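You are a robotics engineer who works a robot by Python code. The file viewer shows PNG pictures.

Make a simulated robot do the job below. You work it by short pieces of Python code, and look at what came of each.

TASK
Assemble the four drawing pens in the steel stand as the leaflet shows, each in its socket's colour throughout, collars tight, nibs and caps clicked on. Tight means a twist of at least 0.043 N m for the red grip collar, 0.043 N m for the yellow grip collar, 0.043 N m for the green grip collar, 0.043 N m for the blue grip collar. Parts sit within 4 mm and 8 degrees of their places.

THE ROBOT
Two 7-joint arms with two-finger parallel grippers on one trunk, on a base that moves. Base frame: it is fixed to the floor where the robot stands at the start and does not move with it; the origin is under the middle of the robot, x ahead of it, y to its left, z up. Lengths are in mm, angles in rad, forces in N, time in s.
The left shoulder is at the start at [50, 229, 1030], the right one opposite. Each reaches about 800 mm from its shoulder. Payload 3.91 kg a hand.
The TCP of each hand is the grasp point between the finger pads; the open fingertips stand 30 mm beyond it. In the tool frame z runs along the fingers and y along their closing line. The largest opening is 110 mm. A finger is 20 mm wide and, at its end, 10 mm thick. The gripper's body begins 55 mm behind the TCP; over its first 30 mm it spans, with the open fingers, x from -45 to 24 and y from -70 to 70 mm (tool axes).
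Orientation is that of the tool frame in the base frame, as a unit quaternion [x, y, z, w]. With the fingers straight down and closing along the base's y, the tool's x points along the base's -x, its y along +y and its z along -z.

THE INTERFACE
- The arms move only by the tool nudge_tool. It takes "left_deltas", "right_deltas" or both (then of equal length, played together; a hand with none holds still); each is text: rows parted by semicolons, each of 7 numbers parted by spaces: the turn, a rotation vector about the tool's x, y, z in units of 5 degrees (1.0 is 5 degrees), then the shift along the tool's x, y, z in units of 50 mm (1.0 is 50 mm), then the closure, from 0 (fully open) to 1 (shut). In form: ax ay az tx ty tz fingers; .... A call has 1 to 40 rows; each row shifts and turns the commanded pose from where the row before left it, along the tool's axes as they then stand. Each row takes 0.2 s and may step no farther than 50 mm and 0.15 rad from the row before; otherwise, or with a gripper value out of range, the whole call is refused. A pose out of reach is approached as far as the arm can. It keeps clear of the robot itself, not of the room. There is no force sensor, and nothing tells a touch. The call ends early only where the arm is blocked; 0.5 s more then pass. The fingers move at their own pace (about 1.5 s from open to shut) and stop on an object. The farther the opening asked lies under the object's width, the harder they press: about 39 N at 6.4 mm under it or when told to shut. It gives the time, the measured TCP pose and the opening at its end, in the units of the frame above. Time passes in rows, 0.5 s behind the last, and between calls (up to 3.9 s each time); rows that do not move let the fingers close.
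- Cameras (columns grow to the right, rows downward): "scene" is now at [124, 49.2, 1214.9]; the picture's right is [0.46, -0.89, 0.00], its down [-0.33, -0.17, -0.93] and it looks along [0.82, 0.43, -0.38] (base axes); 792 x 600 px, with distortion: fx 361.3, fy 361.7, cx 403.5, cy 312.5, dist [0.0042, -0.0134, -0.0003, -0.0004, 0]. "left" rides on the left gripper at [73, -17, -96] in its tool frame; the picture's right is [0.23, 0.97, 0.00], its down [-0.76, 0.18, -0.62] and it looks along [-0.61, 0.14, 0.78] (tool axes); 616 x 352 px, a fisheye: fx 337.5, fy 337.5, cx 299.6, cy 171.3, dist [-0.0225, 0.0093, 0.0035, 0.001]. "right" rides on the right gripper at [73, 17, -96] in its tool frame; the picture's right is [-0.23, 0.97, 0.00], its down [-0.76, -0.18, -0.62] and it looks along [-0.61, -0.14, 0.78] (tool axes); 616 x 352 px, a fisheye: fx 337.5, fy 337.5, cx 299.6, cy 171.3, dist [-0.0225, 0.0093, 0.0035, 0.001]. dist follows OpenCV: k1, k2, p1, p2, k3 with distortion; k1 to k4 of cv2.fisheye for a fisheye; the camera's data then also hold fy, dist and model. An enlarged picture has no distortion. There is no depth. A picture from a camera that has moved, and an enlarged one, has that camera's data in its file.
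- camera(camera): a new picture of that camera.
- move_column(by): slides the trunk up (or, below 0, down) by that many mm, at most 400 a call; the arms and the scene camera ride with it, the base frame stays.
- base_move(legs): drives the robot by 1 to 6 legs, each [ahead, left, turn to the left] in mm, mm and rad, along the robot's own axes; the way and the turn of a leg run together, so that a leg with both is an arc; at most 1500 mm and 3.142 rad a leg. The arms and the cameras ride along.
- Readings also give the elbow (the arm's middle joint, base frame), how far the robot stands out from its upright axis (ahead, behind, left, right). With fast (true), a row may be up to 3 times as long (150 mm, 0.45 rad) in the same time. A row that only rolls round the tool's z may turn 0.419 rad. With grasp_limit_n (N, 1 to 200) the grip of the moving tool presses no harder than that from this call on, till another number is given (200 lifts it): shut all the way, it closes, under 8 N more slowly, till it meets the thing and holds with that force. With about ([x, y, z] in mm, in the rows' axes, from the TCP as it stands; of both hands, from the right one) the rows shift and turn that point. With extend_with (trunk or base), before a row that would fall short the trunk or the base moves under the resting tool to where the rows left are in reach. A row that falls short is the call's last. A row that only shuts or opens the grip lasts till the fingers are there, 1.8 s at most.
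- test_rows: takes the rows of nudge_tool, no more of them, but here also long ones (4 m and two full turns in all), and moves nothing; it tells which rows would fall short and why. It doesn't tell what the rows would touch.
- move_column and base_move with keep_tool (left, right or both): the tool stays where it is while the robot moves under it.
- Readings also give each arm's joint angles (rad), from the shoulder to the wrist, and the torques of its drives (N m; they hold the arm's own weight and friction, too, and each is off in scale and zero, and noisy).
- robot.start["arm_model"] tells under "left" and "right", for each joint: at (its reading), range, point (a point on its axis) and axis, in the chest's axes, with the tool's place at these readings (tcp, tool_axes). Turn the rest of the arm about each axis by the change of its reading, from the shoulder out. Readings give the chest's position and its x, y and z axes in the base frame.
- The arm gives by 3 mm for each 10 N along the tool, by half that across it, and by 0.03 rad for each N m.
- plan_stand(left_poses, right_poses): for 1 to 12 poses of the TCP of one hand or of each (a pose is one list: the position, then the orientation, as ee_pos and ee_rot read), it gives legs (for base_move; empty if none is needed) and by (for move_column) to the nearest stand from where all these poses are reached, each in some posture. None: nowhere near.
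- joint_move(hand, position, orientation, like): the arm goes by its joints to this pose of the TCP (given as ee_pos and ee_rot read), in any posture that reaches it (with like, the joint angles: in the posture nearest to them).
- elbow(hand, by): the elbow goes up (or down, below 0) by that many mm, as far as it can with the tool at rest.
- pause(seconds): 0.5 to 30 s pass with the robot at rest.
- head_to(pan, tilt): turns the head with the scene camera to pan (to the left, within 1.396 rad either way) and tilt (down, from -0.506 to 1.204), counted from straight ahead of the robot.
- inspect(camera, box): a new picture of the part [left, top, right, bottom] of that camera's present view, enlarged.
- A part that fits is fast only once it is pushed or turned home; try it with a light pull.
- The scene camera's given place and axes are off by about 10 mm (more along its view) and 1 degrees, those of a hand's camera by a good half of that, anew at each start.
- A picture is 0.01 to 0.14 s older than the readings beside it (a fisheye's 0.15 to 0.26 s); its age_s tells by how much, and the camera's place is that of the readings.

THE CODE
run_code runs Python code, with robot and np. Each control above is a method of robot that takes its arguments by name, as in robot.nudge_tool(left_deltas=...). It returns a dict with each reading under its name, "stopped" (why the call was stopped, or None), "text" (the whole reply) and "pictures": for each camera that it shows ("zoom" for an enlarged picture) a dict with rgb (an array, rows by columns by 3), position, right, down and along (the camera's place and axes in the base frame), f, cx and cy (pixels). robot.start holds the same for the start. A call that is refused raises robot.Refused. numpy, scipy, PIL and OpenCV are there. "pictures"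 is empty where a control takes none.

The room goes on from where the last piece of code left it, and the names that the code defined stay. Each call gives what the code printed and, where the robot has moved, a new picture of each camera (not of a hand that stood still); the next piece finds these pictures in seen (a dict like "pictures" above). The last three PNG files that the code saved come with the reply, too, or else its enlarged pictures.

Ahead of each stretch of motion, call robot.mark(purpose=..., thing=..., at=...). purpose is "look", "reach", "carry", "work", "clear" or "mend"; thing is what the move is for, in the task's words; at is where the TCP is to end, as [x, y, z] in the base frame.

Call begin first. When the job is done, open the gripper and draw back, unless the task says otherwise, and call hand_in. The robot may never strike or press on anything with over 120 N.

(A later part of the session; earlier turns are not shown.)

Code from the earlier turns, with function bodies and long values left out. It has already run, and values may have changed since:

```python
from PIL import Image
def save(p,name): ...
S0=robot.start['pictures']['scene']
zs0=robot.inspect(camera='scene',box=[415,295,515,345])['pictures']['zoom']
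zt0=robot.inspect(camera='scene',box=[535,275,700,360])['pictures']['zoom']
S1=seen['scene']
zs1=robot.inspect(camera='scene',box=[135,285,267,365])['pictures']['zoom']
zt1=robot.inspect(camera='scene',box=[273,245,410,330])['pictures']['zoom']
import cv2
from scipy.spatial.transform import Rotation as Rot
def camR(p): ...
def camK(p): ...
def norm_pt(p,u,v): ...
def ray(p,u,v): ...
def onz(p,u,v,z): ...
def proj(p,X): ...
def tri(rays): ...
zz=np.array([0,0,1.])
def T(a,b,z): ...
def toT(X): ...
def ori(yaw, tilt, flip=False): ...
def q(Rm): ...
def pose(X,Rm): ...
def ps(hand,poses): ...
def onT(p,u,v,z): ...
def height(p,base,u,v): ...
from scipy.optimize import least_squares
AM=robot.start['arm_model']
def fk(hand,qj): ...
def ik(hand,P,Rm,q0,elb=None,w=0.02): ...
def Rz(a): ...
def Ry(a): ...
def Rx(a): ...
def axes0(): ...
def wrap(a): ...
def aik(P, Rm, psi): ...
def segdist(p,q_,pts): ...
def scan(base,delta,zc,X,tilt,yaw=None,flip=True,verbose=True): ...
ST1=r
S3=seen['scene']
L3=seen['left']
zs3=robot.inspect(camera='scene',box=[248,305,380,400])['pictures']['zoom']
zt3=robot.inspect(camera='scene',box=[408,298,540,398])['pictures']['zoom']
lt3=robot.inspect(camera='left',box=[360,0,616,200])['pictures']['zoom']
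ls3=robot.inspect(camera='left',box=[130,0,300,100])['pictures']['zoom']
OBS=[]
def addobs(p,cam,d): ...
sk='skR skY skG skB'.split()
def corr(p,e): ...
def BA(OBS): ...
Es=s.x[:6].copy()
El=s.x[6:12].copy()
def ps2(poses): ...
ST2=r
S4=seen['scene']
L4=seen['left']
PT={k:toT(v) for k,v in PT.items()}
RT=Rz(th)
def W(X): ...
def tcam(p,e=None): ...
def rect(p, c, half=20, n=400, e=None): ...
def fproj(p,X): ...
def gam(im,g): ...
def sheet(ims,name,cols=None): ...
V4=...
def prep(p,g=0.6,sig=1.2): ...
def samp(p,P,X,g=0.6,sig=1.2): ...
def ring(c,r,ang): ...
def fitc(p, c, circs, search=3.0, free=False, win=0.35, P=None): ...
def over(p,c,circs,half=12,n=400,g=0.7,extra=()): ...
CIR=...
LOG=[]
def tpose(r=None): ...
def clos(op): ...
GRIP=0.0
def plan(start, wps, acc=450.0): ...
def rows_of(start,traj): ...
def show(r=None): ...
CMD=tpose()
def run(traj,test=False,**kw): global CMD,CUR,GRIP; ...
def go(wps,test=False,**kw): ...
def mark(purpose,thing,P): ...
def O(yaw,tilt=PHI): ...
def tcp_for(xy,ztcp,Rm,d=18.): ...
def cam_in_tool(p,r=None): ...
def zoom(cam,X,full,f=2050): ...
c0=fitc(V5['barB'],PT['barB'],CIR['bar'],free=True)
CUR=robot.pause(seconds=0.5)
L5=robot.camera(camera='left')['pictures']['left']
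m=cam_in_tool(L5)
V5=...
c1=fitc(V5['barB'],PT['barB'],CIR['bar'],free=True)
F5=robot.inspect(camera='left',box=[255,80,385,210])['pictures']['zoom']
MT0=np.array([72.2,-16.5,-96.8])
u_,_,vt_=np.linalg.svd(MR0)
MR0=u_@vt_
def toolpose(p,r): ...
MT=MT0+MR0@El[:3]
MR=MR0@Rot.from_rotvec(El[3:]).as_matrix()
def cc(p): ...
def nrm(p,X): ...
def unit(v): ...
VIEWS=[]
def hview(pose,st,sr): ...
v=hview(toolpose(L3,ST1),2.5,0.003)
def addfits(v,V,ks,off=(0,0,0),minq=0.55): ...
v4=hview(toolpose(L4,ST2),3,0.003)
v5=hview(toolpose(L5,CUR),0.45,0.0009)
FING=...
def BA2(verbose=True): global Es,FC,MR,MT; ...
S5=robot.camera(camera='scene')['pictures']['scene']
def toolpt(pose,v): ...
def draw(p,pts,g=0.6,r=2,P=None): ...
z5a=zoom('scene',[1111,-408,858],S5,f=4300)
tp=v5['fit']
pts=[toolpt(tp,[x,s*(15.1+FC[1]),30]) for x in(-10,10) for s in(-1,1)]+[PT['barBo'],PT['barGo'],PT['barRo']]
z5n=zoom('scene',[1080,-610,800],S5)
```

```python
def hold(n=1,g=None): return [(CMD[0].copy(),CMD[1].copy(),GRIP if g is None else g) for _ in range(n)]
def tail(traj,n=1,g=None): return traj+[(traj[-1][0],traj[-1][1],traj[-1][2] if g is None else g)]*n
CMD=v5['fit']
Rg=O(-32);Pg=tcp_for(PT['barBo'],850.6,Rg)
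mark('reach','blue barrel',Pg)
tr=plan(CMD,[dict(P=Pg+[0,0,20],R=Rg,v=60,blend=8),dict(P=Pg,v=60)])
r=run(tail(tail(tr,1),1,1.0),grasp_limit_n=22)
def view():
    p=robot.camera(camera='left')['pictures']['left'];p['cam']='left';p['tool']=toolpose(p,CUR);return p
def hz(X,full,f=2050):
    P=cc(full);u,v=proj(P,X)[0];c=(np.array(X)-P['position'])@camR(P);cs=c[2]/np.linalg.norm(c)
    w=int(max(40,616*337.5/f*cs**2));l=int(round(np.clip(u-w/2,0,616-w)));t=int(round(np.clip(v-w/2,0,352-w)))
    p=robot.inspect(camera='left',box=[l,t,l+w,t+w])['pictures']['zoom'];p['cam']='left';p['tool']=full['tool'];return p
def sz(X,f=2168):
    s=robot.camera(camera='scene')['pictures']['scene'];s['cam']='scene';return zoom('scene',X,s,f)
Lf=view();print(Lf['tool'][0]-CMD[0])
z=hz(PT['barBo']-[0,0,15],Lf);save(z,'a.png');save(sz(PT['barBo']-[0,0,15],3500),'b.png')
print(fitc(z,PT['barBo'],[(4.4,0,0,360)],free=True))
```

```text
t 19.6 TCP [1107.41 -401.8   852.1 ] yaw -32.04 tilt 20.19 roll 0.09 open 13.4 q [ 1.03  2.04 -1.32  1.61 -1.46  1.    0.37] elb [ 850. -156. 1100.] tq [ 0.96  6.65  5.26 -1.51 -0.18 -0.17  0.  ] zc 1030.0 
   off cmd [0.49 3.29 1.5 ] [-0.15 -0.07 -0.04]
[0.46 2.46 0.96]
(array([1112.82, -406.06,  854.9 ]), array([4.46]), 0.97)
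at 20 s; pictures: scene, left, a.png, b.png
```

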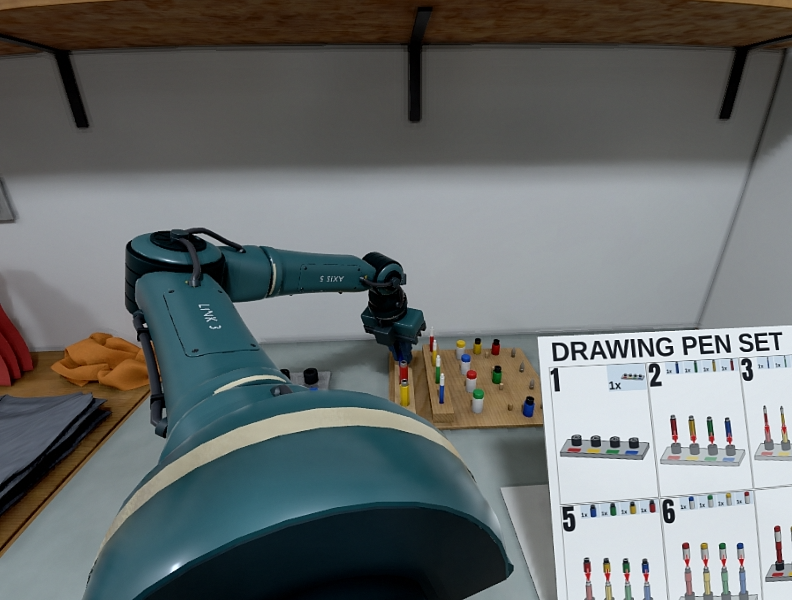

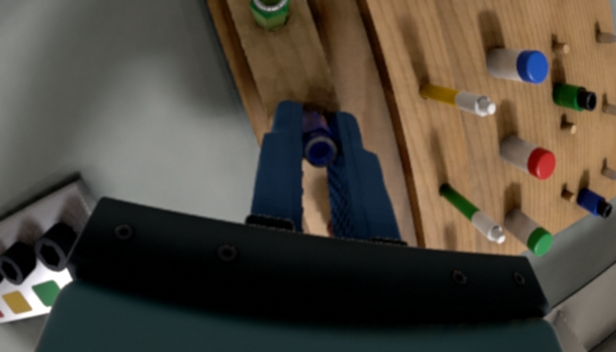

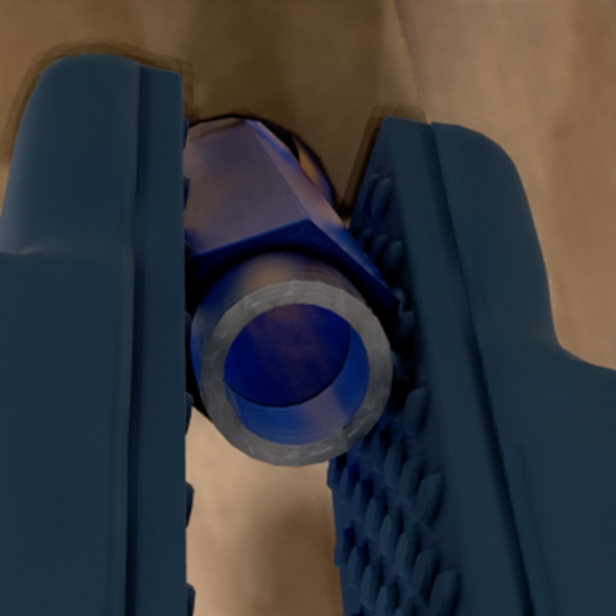

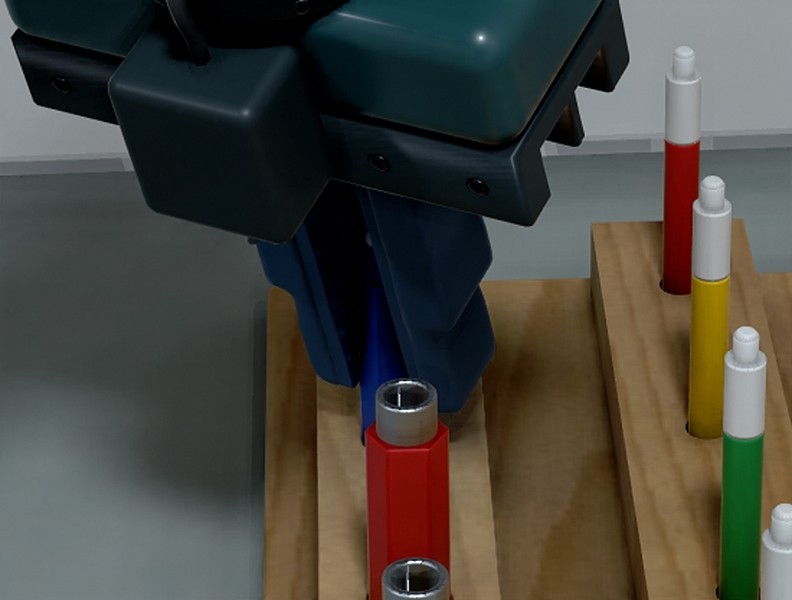

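```python
CIR.update(bar=[(5.85,0,-100,100),(4.42,0,80,280)],car=[(2.48,0,-85,85)],cap=[(9.1,0,-85,85)],col=[(6.7,0,-90,90)],sk=[(13.7,0,-110,110)])
def marks(full,ks,add=None,search=4):
    out={}
    for k in ks:
        X=PT[k+'o'] if k+'o' in PT else PT[k]
        z=hz(X,full);c,rad,inl=fitc(z,X,CIR[k[:-1]],free=True,search=search)
        ok=inl>=0.55 and abs(rad[0]/CIR[k[:-1]][0][0]-1)<0.05
        print(k,c-X,rad,inl,'' if ok else 'BAD');out[k]=(z,c,ok)
        if ok and add is not None: add['obs'].append((k+'o',nrm(z,c),0.0004))
    return out
v6=hview(Lf['tool'],0.7,0.001)
m=marks(Lf,['carY','carG','capB','capR','capG','colG','skG','skB'],v6)
def fkpose(r):
    P,R,_=fk('left',np.array(r['left_joint angles']));A=np.array(r['chest axes']).T
    return RT.T@(np.array(r['chest position'])+A@P),RT.T@A@R
print(fkpose(CUR)[0],fkpose(LOG[0][1])[0],toT(np.array(CUR['chest position'])),toT(np.array(LOG[0][1]['chest position'])))
```

```text
carY [0.05 1.1  0.  ] [2.51] 1.0 
carG [-0.73  0.87  0.  ] [2.25] 0.79 BAD
capB [-0.02  0.64  0.  ] [9.17] 1.0 
capR [-0.33  0.68  0.  ] [9.08] 0.93 
capG [-0.9   0.61  0.  ] [8.85] 0.79 
colG [-0.1   0.65  0.  ] [6.84] 0.87 
skG [0.23 1.62 0.  ] [13.9] 0.76 
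skB [0.3  1.34 0.  ] [13.91] 0.93 
[1106.52 -403.21  850.25] [1106.72 -406.5   884.71] [ 366.8  -343.12 1030.  ] [ 368.01 -344.56 1029.7 ]
at 20 s; pictures: 196_zoom.png, 197_zoom.png, 198_zoom.png
```

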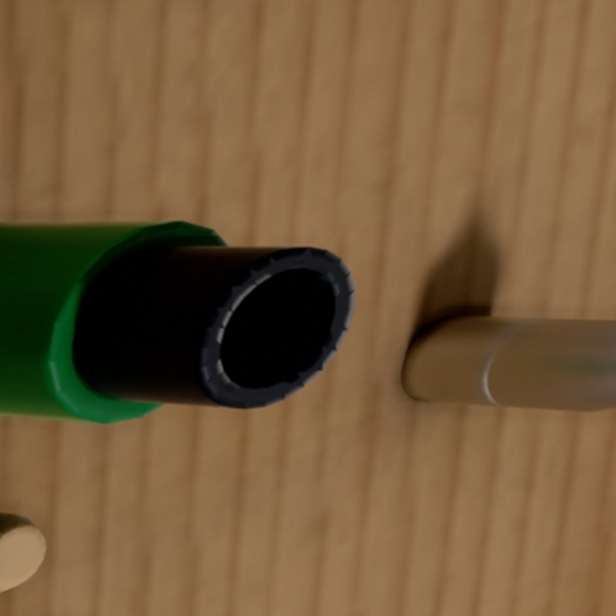

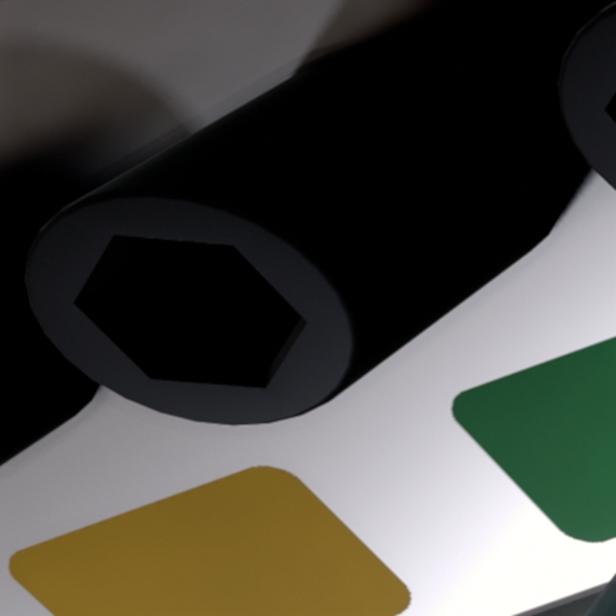

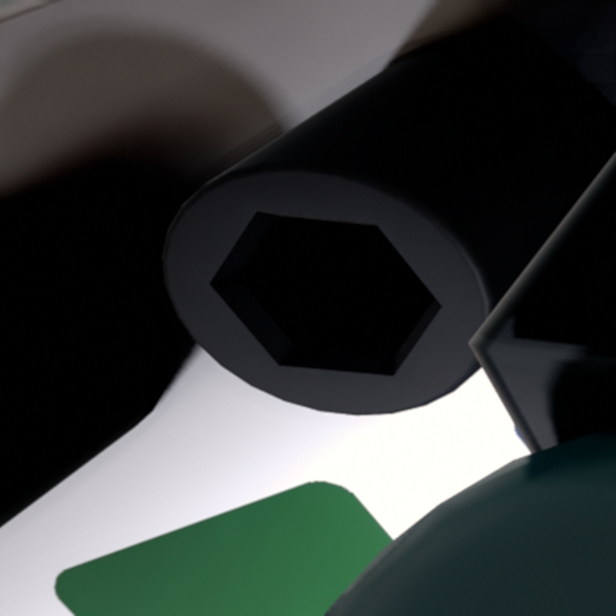

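```python
BA2(False);print(v6['fit'][0]-CMD[0])
Lf['tool']=v6['fit'];z['tool']=v6['fit']
top=fitc(z,PT['barBo'],[(4.44,0,0,360)],free=True)[0]
def intool(pose,X): return pose[1].T@(np.array(X)-pose[0])
HT=intool(v6['fit'],top);HA=v6['fit'][1].T@zz;print('top in tool',HT,'axis',HA, PT['barBo'],PT['skBo'])
LBAR=69.3
def tcp_over(X,Rm,pt): return np.array(X)-Rm@pt
CMD=v6['fit']
Rs=O(-0.5);HB=HT-LBAR*HA
Ph=tcp_over(PT['skBo']+[0,0,5],Rs,HB)
mark('carry','blue barrel',Ph-[0,0,25])
tr=plan(CMD,[dict(P=CMD[0]+[0,0,24],v=60),dict(P=CMD[0]+[0,0,55],v=120,blend=25),dict(P=Ph+[0,0,22],R=Rs,blend=14),dict(P=Ph,v=50)])
r=run(tail(tr,2))
Lf=view();print(Lf['tool'][0]-CMD[0])
z=hz(PT['skBo']+[0,0,25],Lf);save(z,'a.png');zs=sz(PT['skBo']+[0,0,15],3500);save(zs,'b.png')
```

```text
rms 0.38 MT [  74.62  -22.54 -101.35] +- [0.83 0.38 1.45] rot [ 0.29 -0.48  0.25] +- [0.15 0.11 0.14] FC [-0.04  0.94  0.07] Es [ 0.35 -2.45 -8.41] [-0.11 -0.13  0.89]
[0.3  1.45 0.67]
top in tool [ 7.43 -0.04 -1.29] axis [ 0.34  0.   -0.94] [1112.22 -408.04  855.04] [1100.09 -219.81  812.81]
t 22.5 TCP [1093.65 -217.5   883.3 ] yaw -0.62 tilt 19.85 roll -0.25 open 13.4 q [ 1.09  2.41 -1.48  1.65 -1.43  1.02  0.59] elb [ 766.  -90. 1134.] tq [-4.17  5.65  5.55 -1.71 -0.11 -0.25  0.01] zc 1028.9 
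   off cmd [ 0.    2.35 -0.05] [ 0.25  0.21 -0.12]
[ 0.14  2.23 -0.19]
at 23 s; pictures: scene, left, a.png, b.png
```

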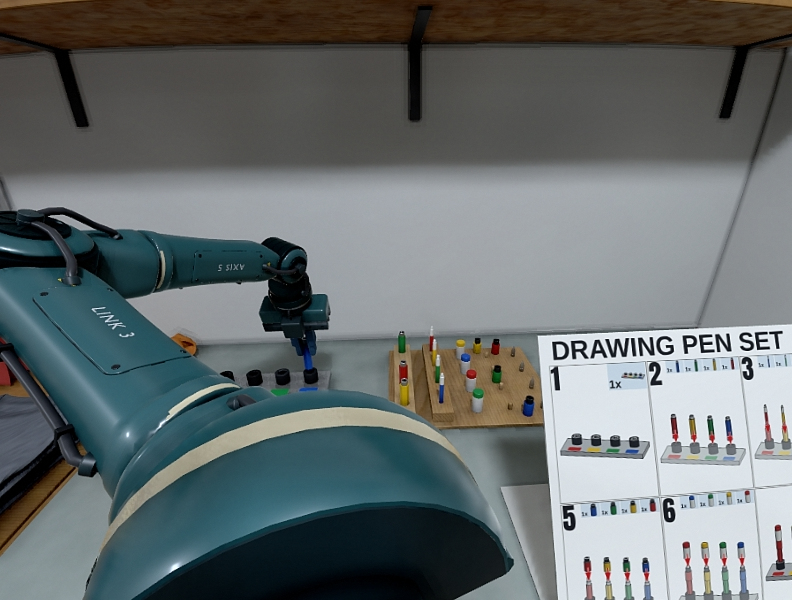

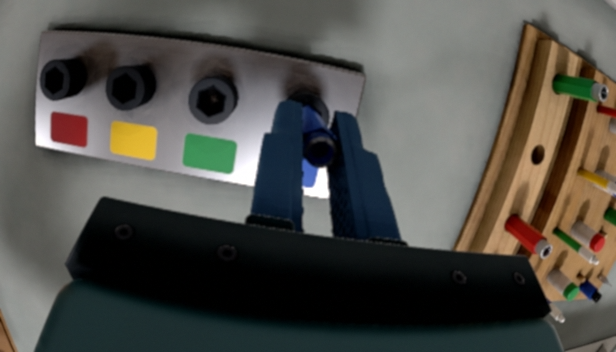

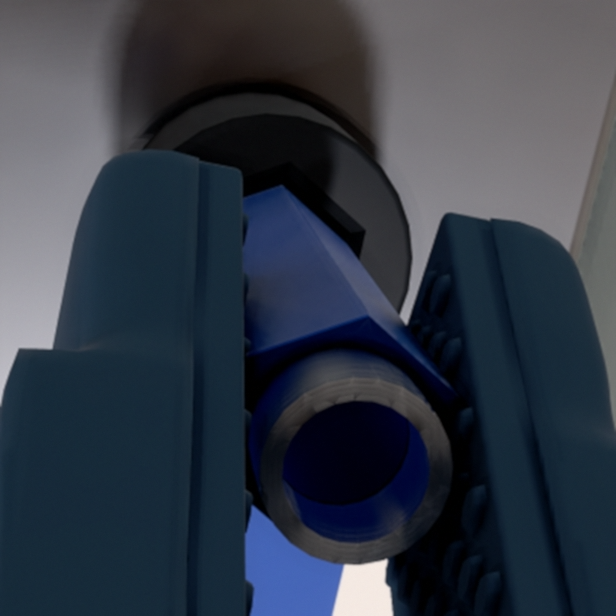

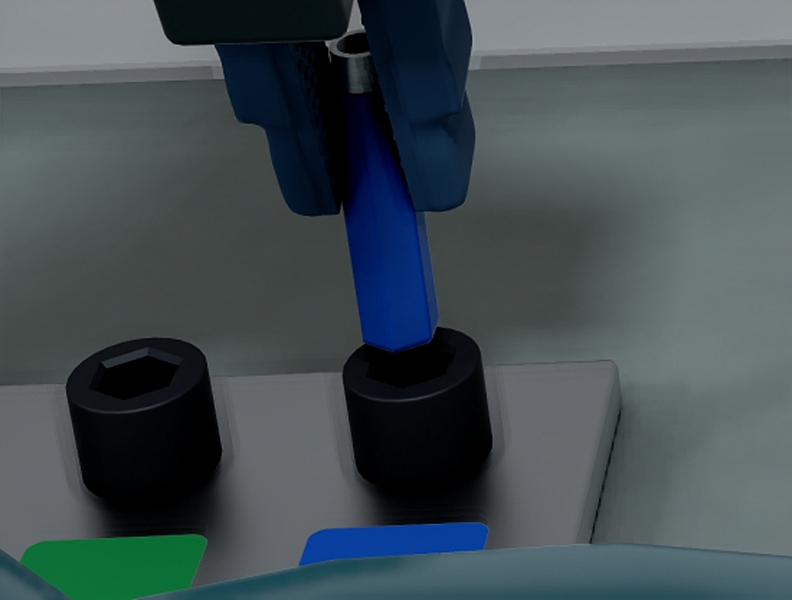

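```python
v7=hview(Lf['tool'],0.7,0.001)
m=marks(Lf,['skR','skY','skG','skB','barG','barR'],v7)
BA2(False);print(v7['fit'][0]-CMD[0],np.degrees(Rot.from_matrix(v7['fit'][1]@CMD[1].T).as_rotvec()))
Lf['tool']=v7['fit'];z['tool']=v7['fit']
top=fitc(z,toolpt(v7['fit'],HT),[(4.44,0,0,360)],free=True);print(top,intool(v7['fit'],top[0]),HT)
def hexpts(c,af,yaw,ax=None,n=6):
    V=np.array([[np.cos(yaw+k*np.pi/3),np.sin(yaw+k*np.pi/3),0] for k in range(7)])*af/np.sqrt(3)
    return np.array([c+V[k]+(V[k+1]-V[k])*t for k in range(6) for t in np.arange(n)/n])
bot=toolpt(v7['fit'],HB);print('foot',bot,'socket',PT['skBo'],bot-PT['skBo'])
def big(p,pts,cen,half=110,sc=4,g=0.5,P=None):
    P=P or cc(p);u,v=fproj(P,cen)[0];M=np.array([[sc,0,sc*(half-u)],[0,sc,sc*(half-v)]],float)
    im=cv2.warpAffine(gam(np.asarray(p['rgb']),g),M,(int(2*half*sc),)*2,flags=cv2.INTER_CUBIC)
    for X,col in pts:
        for uu,vv in fproj(P,np.array(X)): cv2.circle(im,(int(round((uu-u+half)*sc)),int(round((vv-v+half)*sc))),1,col,-1)
    return im
MG,CY=(255,0,255),(0,255,255)
A36=np.radians(np.arange(0,360,6.))
pts=[(hexpts(bot,13.5,-0.01),MG),(hexpts(PT['skBo'],16.7,-0.01),CY),(ring(PT['skBo'],13.7,A36),CY)]
sheet([big(z,pts,PT['skBo'],150,2),big(zs,pts,PT['skBo'],100,3)],'a.png')
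```

```text
skR [0.01 0.46 0.  ] [13.8] 0.93 
skY [0.07 0.66 0.  ] [13.78] 0.98 
skG [0.33 0.93 0.  ] [13.78] 1.0 
skB [0.47 1.09 0.  ] [13.72] 0.42 BAD
barG [-0.26  3.57  0.  ] [5.84 4.35] 1.0 
barR [0.83 3.3  0.  ] [5.82 4.37] 0.98 
rms 0.39 MT [  74.49  -22.75 -101.32] +- [0.79 0.35 1.41] rot [ 0.29 -0.4   0.29] +- [0.1  0.1  0.12] FC [-0.09  0.94  0.03] Es [-0.09 -1.56 -9.34] [-0.09 -0.12  0.85]
[0.06 1.6  0.64] [ 0.15  0.15 -0.14]
(array([1100.18, -218.26,  887.73]), array([4.44]), 0.9) [ 7.35 -0.06 -1.32] [ 7.43 -0.04 -1.29]
foot [1099.98 -218.04  818.43] socket [1100.03 -219.33  812.13] [-0.05  1.29  6.3 ]
at 23 s; pictures: a.png
```

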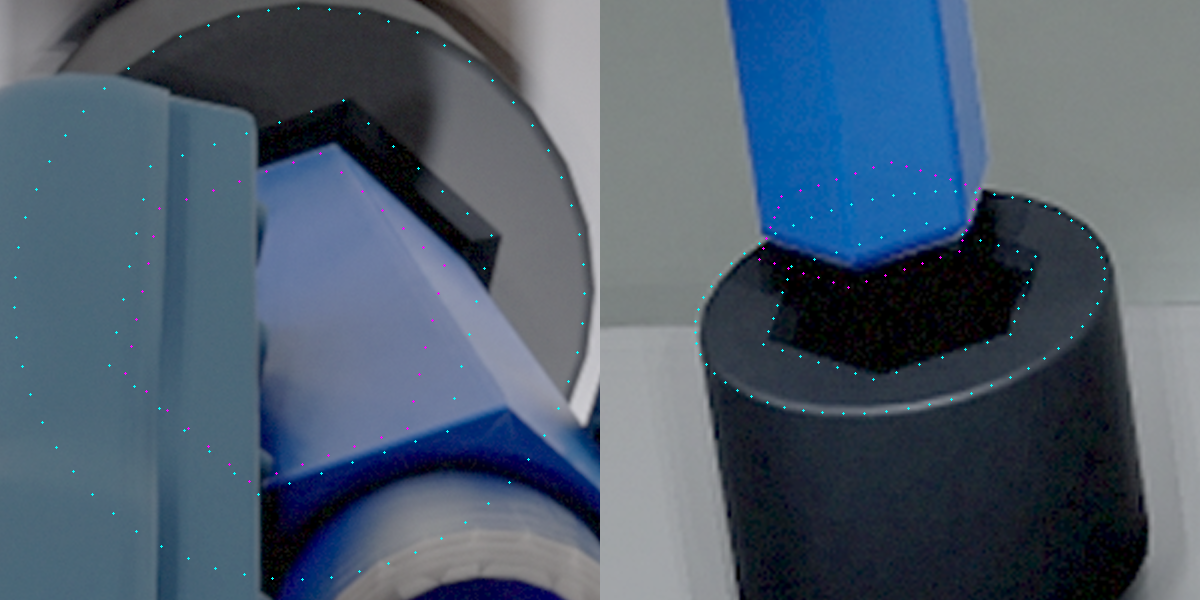

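```python
def quickpose(full,ks,verbose=True,search=3.5,zprior=0.6):
    # tool pose from landmarks: position free, turn near the readings
    obs=[]
    for k in ks:
        X=PT[k+'o'];z=hz(X,full);c,rad,inl=fitc(z,X,CIR[k[:-1]],free=True,search=search)
        ok=inl>=0.55 and abs(rad[0]/CIR[k[:-1]][0][0]-1)<0.05
        if ok: obs.append((X,nrm(z,c)))
        if verbose or not ok: print('  ',k,c-X,rad,inl,'' if ok else 'BAD')
    P0,R0=full['tool']
    def f(d):
        R=Rot.from_rotvec(d[3:]).as_matrix()@R0;o=P0+d[:3]+R@MT
        return np.concatenate([(unit((X-o)@(R@MR))-dr)/0.0005 for X,dr in obs]+[d[:3]/np.array([1,1,zprior]),d[3:]/0.001])
    s=least_squares(f,np.zeros(6),loss='soft_l1',f_scale=1.5,x_scale='jac');d=s.x
    full['tool']=(P0+d[:3],Rot.from_rotvec(d[3:]).as_matrix()@R0)
    print('pose fix',d[:3],np.degrees(d[3:]),'res',np.abs(s.fun[:-6]).max().round(1),'| true-cmd',full['tool'][0]-CMD[0],np.degrees(Rot.from_matrix(full['tool'][1]@CMD[1].T).as_rotvec()))
    return full['tool']
CMD=v7['fit']
tr=plan(CMD,[dict(P=CMD[0]+[-0.05,-1.1,-4.5],v=20)])
r=run(tail(tr,2))
Lf=view();tp=quickpose(Lf,['skR','skY','skG'])
bot=toolpt(tp,HB);print(bot-PT['skBo'])
z=hz(PT['skBo']+[0,0,25],Lf);zs=sz(PT['skBo']+[0,0,15],3500)
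pts=[(hexpts(bot,13.5,-0.01),MG),(hexpts(PT['skBo'],16.7,-0.01),CY),(ring(PT['skBo'],13.7,A36),CY)]
sheet([big(z,pts,PT['skBo'],150,2),big(zs,pts,PT['skBo'],100,3)],'a.png')
```

```text
t 23.4 TCP [1093.08 -220.42  880.2 ] yaw -0.62 tilt 19.96 roll -0.22 open 13.4 q [ 1.09  2.4  -1.48  1.66 -1.43  1.01  0.6 ] elb [ 766.  -91. 1132.] tq [-4.11  5.28  5.08 -2.18 -0.1  -0.19  0.  ] zc 1028.9 
   off cmd [-0.59 -1.08  0.71] [ 0.07 -0.05  0.02]
   skR [-0.16 -0.42  0.  ] [13.82] 0.93 
   skY [-0.2 -0.3  0. ] [13.84] 1.0 
   skG [-0.07 -0.06  0.  ] [13.83] 1.0 
pose fix [ 0.18 -0.    0.5 ] [ 0.01 -0.   -0.02] res 0.6 | true-cmd [-0.37 -1.17  1.09] [-0.02 -0.1   0.01]
[-0.36 -1.    2.9 ]
at 23 s; pictures: scene, left, a.png
```

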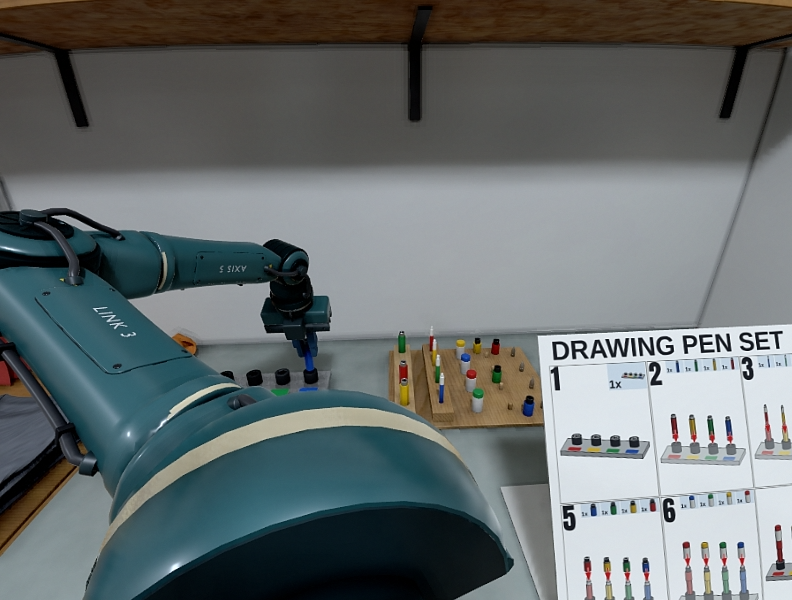

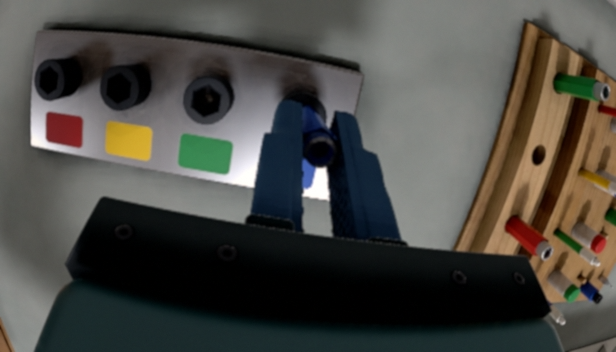

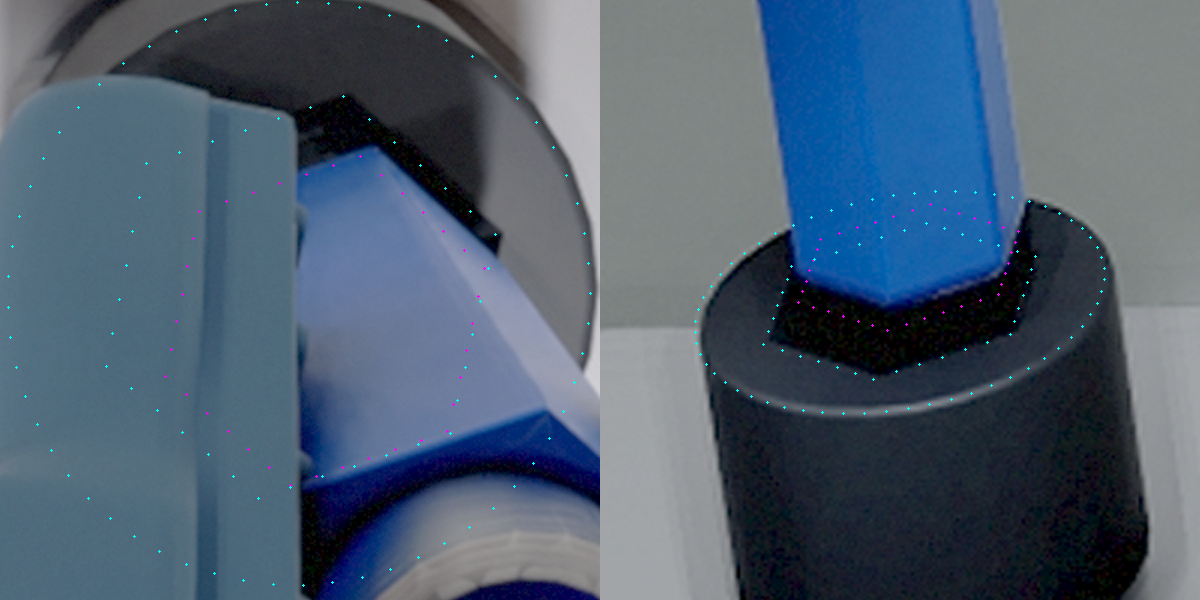

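```python
TRUE=[v5['fit'],v6['fit'],v7['fit'],tp]
for (c,r),t in zip(LOG,TRUE):
    print(np.array(r['left_joint angles']).tolist(),'chest',toT(np.array(r['chest position'])),r['robot x, y, heading'],np.array(r['chest axes']).tolist())
    print('   fk(chest)',RT.T@Rz(-0.8746)@fk('left',np.array(r['left_joint angles']))[0]+[367,-343,1030],'read',tpose(r)[0],'true',t[0],'cmd',c[0],'right',toT(np.array(r['right_ee_pos'])),r['trunk travel left (down, up)'])
print(CUR['text'])
```

```text
[1.004, 2.063, -1.213, 1.607, -1.442, 1.086, 0.358] chest [ 368.01 -344.56 1029.7 ] [474.9, -157.6, -0.873] [[0.6413, -0.7673, 0.0], [0.7673, 0.6413, 0.0], [0.0, 0.0, 1.0]]
   fk(chest) [1105.71 -404.93  885.01] read [1106.1 -405.6  883.9] true [1105.78 -405.58  884.83] cmd [1103.77 -404.73  886.6 ] right [ 112.84 -710.85 1033.4 ] [-249.0, 254.0]
[1.033, 2.04, -1.325, 1.607, -1.464, 0.997, 0.367] chest [ 366.8  -343.12 1030.  ] [474.9, -157.6, -0.873] [[0.6414, -0.7672, -0.0001], [0.7672, 0.6414, 0.0], [0.0, -0.0001, 1.0]]
   fk(chest) [1106.71 -403.2   850.27] read [1107.41 -401.8   852.1 ] true [1107.26 -403.4   851.05] cmd [1106.92 -405.09  850.6 ] right [ 112.8  -710.94 1033.4 ] [-249.0, 254.0]
[1.089, 2.407, -1.475, 1.649, -1.428, 1.021, 0.59] chest [ 368.17 -343.97 1028.9 ] [474.9, -157.6, -0.873] [[0.6413, -0.7672, 0.0], [0.7672, 0.6413, 0.0], [0.0, 0.0, 1.0]]
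   fk(chest) [1093.42 -217.7   884.86] read [1093.65 -217.5   883.3 ] true [1093.71 -218.24  883.99] cmd [1093.65 -219.84  883.35] right [ 112.84 -710.85 1033.4 ] [-249.0, 254.0]
[1.087, 2.402, -1.48, 1.655, -1.433, 1.012, 0.599] chest [ 368.17 -343.97 1028.9 ] [474.9, -157.6, -0.873] [[0.6413, -0.7673, 0.0], [0.7673, 0.6413, 0.0], [0.0, 0.0, 1.0]]
   fk(chest) [1093.15 -220.64  881.78] read [1093.08 -220.42  880.2 ] true [1093.29 -220.51  880.58] cmd [1093.66 -219.34  879.49] right [ 112.84 -710.85 1033.5 ] [-249.0, 254.0]
clock: 23.4
left_ee_pos: [1085.2, 256.4, 880.2]
left_ee_rot: [0.963, 0.205, 0.169, -0.038]
left_opening: 13.4
left_joint angles: [1.087, 2.402, -1.48, 1.655, -1.433, 1.012, 0.599]
left_joint torques: [-4.11, 5.28, 5.08, -2.18, -0.1, -0.19, 0.0]
left_elbow: [734.6, 237.1, 1131.9]
right_ee_pos: [399.5, -598.7, 1033.5]
right_ee_rot: [0.424, 0.906, 0.0, 0.0]
right_opening: 109.9
right_joint angles: [0.091, 1.918, 0.45, 2.14, -0.972, 1.801, -2.435]
right_joint torques: [5.1, 7.68, 3.96, -2.76, 0.02, 0.02, -0.12]
right_elbow: [115.7, -535.3, 1144.3]
left joints allow a turn about the tool's z of: [3.491, -2.443]
trunk travel left (down, up): [-249.0, 254.0]
robot x, y, heading: [474.9, -157.6, -0.873]
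stands out: [337.0, 295.0, 790.0, 590.0]
chest position: [478.2, -158.7, 1028.9]
chest axes: [[0.6413, -0.7673, 0.0], [0.7673, 0.6413, 0.0], [0.0, 0.0, 1.0]]
head pan, tilt: [1.25, 0.421]
at 23 s; pictures: none, as the robot has not moved
```

```python
def state(ks,held=None,verbose=False):
    global Lf
    Lf=view();t=quickpose(Lf,ks,verbose)
    if held is not None:
        X=toolpt(t,HT);z=hz(X,Lf);c=fitc(z,X,held,free=True)
        print('held top',c[0],c[1],c[2],'slip in tool',intool(t,c[0])-HT)
    return t
BARTOP=[(4.44,0,0,360)]
CMD=tp
P1=CMD[0]+[0.36,1.0,-2]
tr=plan(CMD,[dict(P=P1,v=12),dict(P=P1+[0,0,-16],v=20)])
r=run(tail(tr,1))
tp=state(['skR','skY','skG'],BARTOP);print('foot',toolpt(tp,HB)-PT['skBo'])
save(sz(PT['skBo']+[0,0,15],3500),'a.png')
```

```text
t 24.8 TCP [1093.52 -218.98  863.5 ] yaw -0.62 tilt 20.07 roll -0.20 open 13.4 q [ 1.11  2.39 -1.53  1.66 -1.47  0.98  0.62] elb [ 768.  -89. 1124.] tq [-4.7   5.34  4.07 -0.98  0.07  0.19  0.06] zc 1028.5 
   off cmd [-0.13  0.53  0.92] [ 0.07 -0.06  0.  ]
pose fix [-0.59 -0.74  0.08] [-0.01  0.   -0.04] res 0.8 | true-cmd [-0.73  0.06  0.74] [-0.02 -0.12  0.01]
held top [1099.38 -219.44  867.09] [4.42] 0.9 slip in tool [-0.05 -0.05 -0.02]
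foot [ -0.6    0.03 -14.35]
at 25 s; pictures: scene, left, a.png
```

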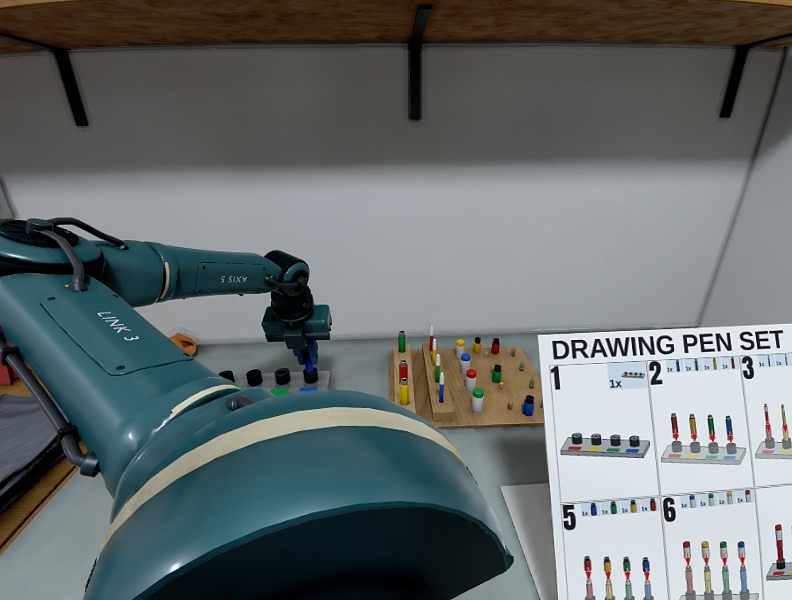

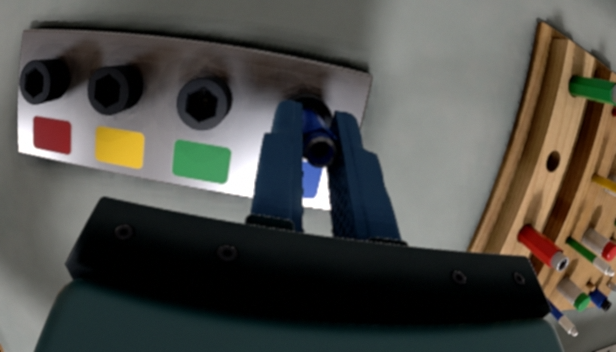

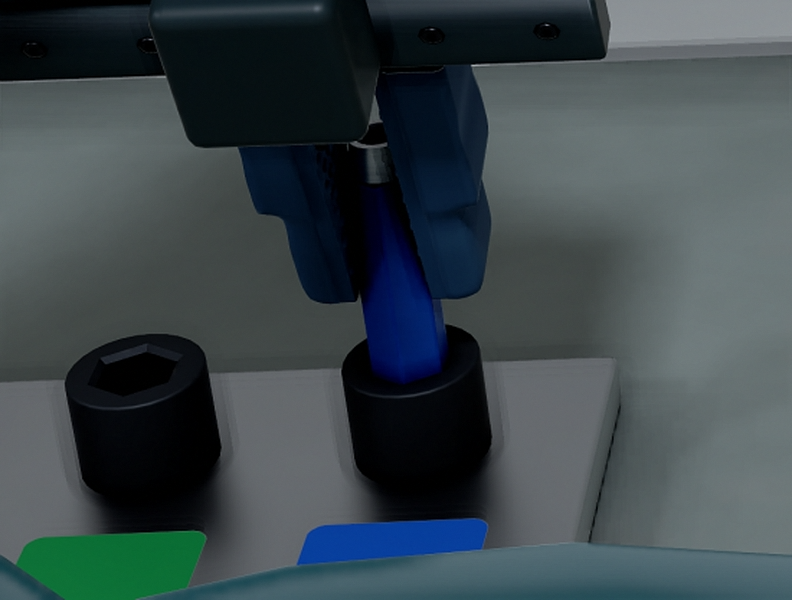

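```python
tr=plan(CMD,[dict(P=CMD[0]+[0.2,0,-9],v=15)])
r=run(tail(tr,1))
tp=state(['skR','skY','skG'],BARTOP);print('foot',toolpt(tp,HB)-PT['skBo'])
save(sz(PT['skBo']+[0,0,15],3500),'a.png')
```

```text
t 25.7 TCP [1093.54 -219.65  854.8 ] yaw -0.66 tilt 20.37 roll -0.02 open 13.4 q [ 1.12  2.38 -1.55  1.66 -1.48  0.95  0.63] elb [ 770.  -88. 1119.] tq [-4.69  4.64  3.35 -0.51  0.27  0.56 -0.04] zc 1028.6 
   off cmd [-0.3  -0.14  1.22] [-0.12 -0.37 -0.03]
pose fix [-0.5   0.02  1.54] [ 0.02  0.   -0.02] res 0.5 | true-cmd [-1.07  0.09  2.53] [-0.06 -0.34 -0.01]
held top [1099.23 -219.41  859.9 ] [4.42] 0.89 slip in tool [-0.05 -0.04 -0.02]
foot [ -0.48   0.02 -21.53]
at 26 s; pictures: scene, left, a.png
```

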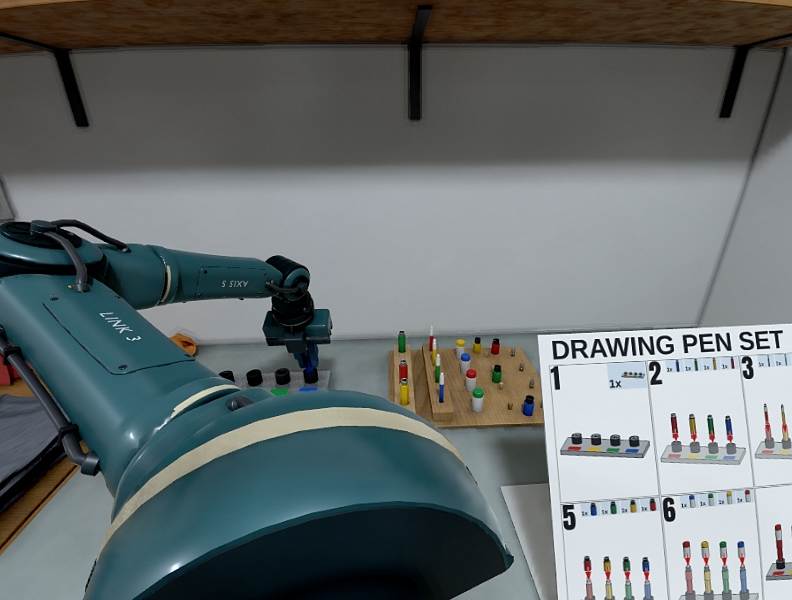

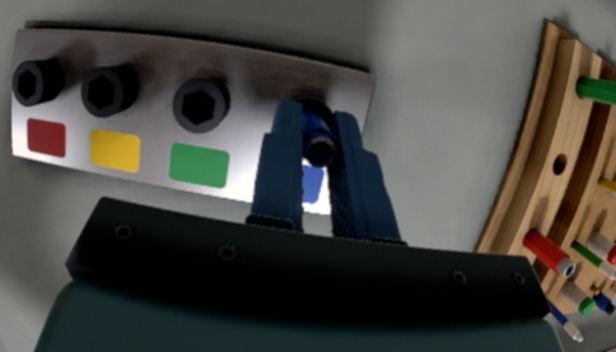

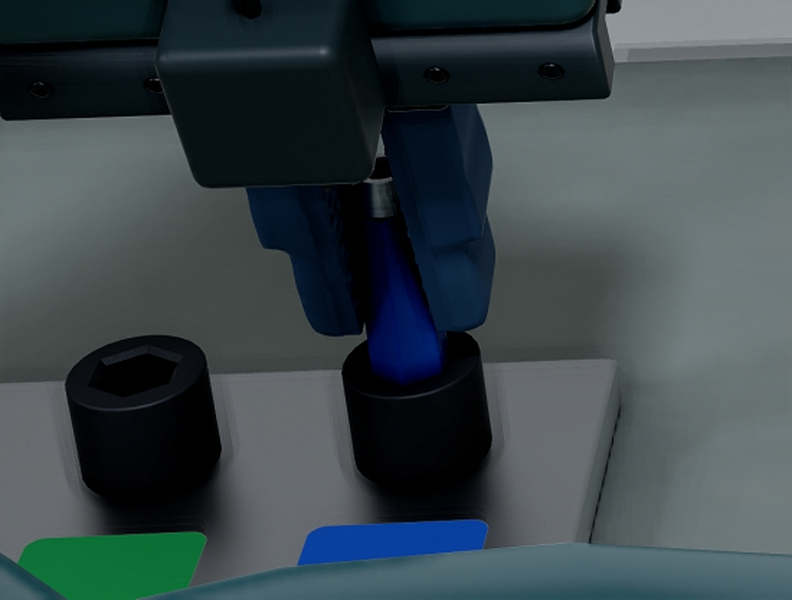

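```python
def jac(qj,ptool):
    P,R,pts=fk('left',qj);X=P+R@ptool;m=AM['left'];Rr_=np.eye(3);J=[]
    for i in range(7):
        a=unit(m['axis'][i]);ax=Rr_@a;J.append(np.r_[np.cross(ax,X-pts[i])/1000,ax]);Rr_=Rr_@Rot.from_rotvec(a*(qj[i]-m['at'][i])).as_matrix()
    return np.array(J)
RC=RT.T@Rz(-0.8746)
def force(r,r0,ptool):
    J=jac(np.array(r['left_joint angles']),ptool)[:,:3];d=np.array(r['left_joint torques'])-np.array(r0['left_joint torques'])
    w=1/np.array([.5,.5,.4,.4,.1,.1,.08]);return RC@np.linalg.lstsq(-J*w[:,None],d*w,rcond=None)[0]
R_free=LOG[3][1];print(force(LOG[4][1],R_free,HB),force(CUR,R_free,HB))
tr=plan(CMD,[dict(P=CMD[0]+[0,0,-3],v=15)])
r=run(tail(tr,1));print(force(CUR,R_free,HB))
tp=state(['skR','skY','skG'],BARTOP);print('foot',toolpt(tp,HB)-PT['skBo'])
save(sz(PT['skBo']+[0,0,15],3500),'a.png')
```

```text
[ 1.53 -0.12  1.63] [ 2.82 -0.11  3.26]
t 26.2 TCP [1093.32 -219.65  854.7 ] yaw -0.64 tilt 20.61 roll 0.03 open 13.4 q [ 1.12  2.38 -1.56  1.66 -1.48  0.95  0.63] elb [ 772.  -92. 1124.] tq [-4.74  2.81  0.59  0.8   0.46  0.94  0.04] zc 1027.9 
   off cmd [-0.53 -0.14  4.12] [-0.17 -0.61 -0.02]
[ 2.26 -0.02 11.63]
pose fix [-0.44 -0.1   0.52] [ 0.01  0.   -0.  ] res 0.3 | true-cmd [-1.25  0.06  4.74] [-0.17 -0.56  0.02]
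held top [1099.04 -219.43  859.14] [4.42] 0.87 slip in tool [-0.05 -0.04 -0.02]
foot [ -0.41  -0.14 -22.3 ]
at 26 s; pictures: scene, a.png
```

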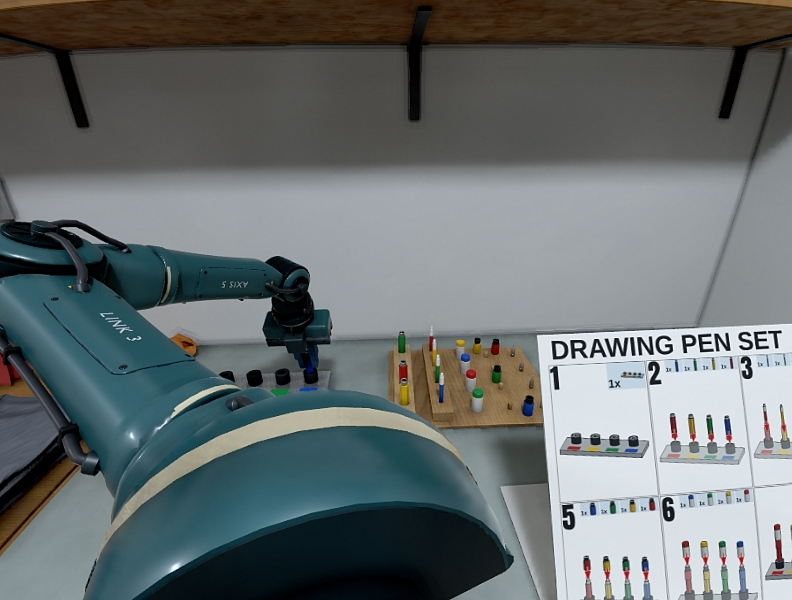

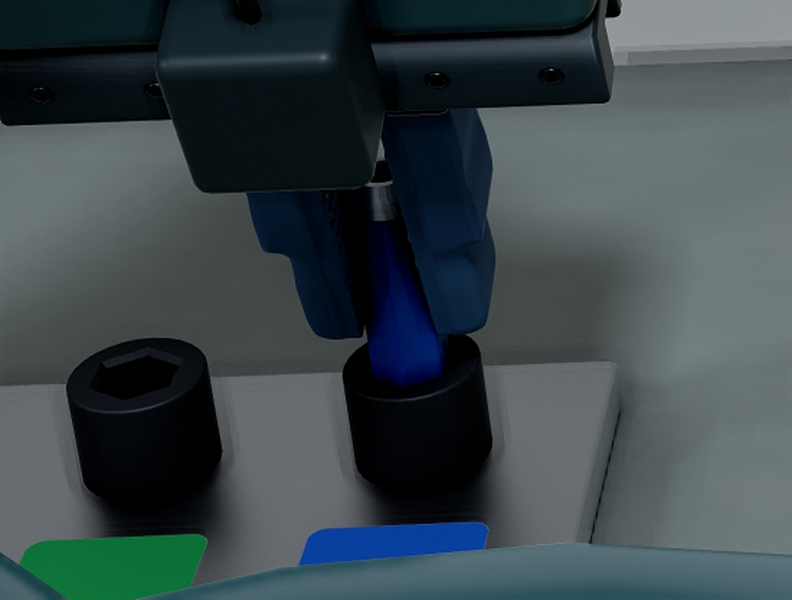

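```python
ZBAR=859.7
OPN=clos(30)
def release(up,g=None,n=2):
    P=CMD[0]+[0,0,up];g=OPN if g is None else g
    return [(P,CMD[1],GRIP)]+[(P,CMD[1],g)]
def seq(traj,wps,**kw):
    global GRIP
    g0=GRIP;GRIP=traj[-1][2];out=traj+plan(traj[-1][:2],wps,**kw);GRIP=g0;return out
def to_pregrasp(Pg,Rg,thing,up=4.,lift=48,h=42,g=None,over=22):
    g=OPN if g is None else g
    mark('clear','let go and draw back',CMD[0]+[0,0,lift])
    tr=release(up,g);P0=tr[-1][0]
    run(tr)
    mark('reach',thing,Pg)
    zt=max(P0[2]+lift+12,Pg[2]+h+over)
    return run(tail(plan(CMD,[dict(P=P0+[0,0,lift-20],v=120),dict(P=np.r_[P0[:2],zt+8],blend=20),dict(P=np.r_[Pg[:2],zt],R=Rg,blend=min(25,zt-Pg[2]-h-10)),dict(P=Pg+[0,0,h+12],v=90),dict(P=Pg+[0,0,h],v=25)]),1))
def locate(k,circs=None,z=None,show_=True,search=4):
    X=(PT[k+'o'] if k+'o' in PT else PT[k]).copy()
    if z is not None: X[2]=z
    p=hz(X,Lf);circs=circs or CIR[k[:-1]];c,rad,inl=fitc(p,X,circs,free=True,search=search)
    print('found',k,c,'moved',c-X,rad,inl)
    if show_: sheet([over(p,c,[(r_,)+x[1:] for r_,x in zip(rad,circs)],14,330),cv2.resize(gam(p['rgb'],0.7),(330,330),interpolation=cv2.INTER_AREA)],'a.png')
    return c
Rg=O(-32);Pg=tcp_for(PT['barGo'],850.6,Rg)
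r=to_pregrasp(Pg,Rg,'green barrel')
Lf=view();print('read-cmd',Lf['tool'][0]-CMD[0])
tp=quickpose(Lf,['carR','capY','capB','colR'])
c=locate('barG')
```

```text
t 27.0 TCP [1092.46 -219.37  851.5 ] yaw -0.65 tilt 20.15 roll -0.07 open 30.4 q [ 1.12  2.38 -1.56  1.66 -1.48  0.95  0.62] elb [ 772.  -92. 1124.] tq [-3.78  4.33  5.32 -1.93 -0.08 -0.17 -0.03] zc 1027.6 
   off cmd [-1.39  0.14 -3.08] [-0.07 -0.15 -0.02]
t 29.6 TCP [1166.26 -406.19  892.2 ] yaw -31.80 tilt 19.96 roll 0.03 open 30.4 q [ 0.97  1.91 -1.13  1.28 -1.41  1.16  0.18] elb [ 870. -190. 1081.] tq [ 1.76  7.79  5.52 -0.64  0.02 -0.38  0.08] zc 1031.3 
   off cmd [-0.77  0.34 -0.4 ] [0.02 0.09 0.2 ]
read-cmd [-1.4  -0.12 -0.58]
   carR [0.11 0.61 0.  ] [2.49] 1.0 
   capY [-0.07  1.33  0.  ] [9.16] 0.91 
   capB [0.87 0.8  0.  ] [9.05] 0.98 
   colR [0.09 1.9  0.  ] [6.72] 0.84 
pose fix [0.4  0.24 1.79] [-0.02 -0.01 -0.05] res 1.9 | true-cmd [-1.    0.12  1.21] [0.01 0.12 0.15]
found barG [1172.34 -409.79  854.43] moved [0.08 0.01 0.  ] [5.79 4.38] 0.66
at 30 s; pictures: scene, left, a.png
```

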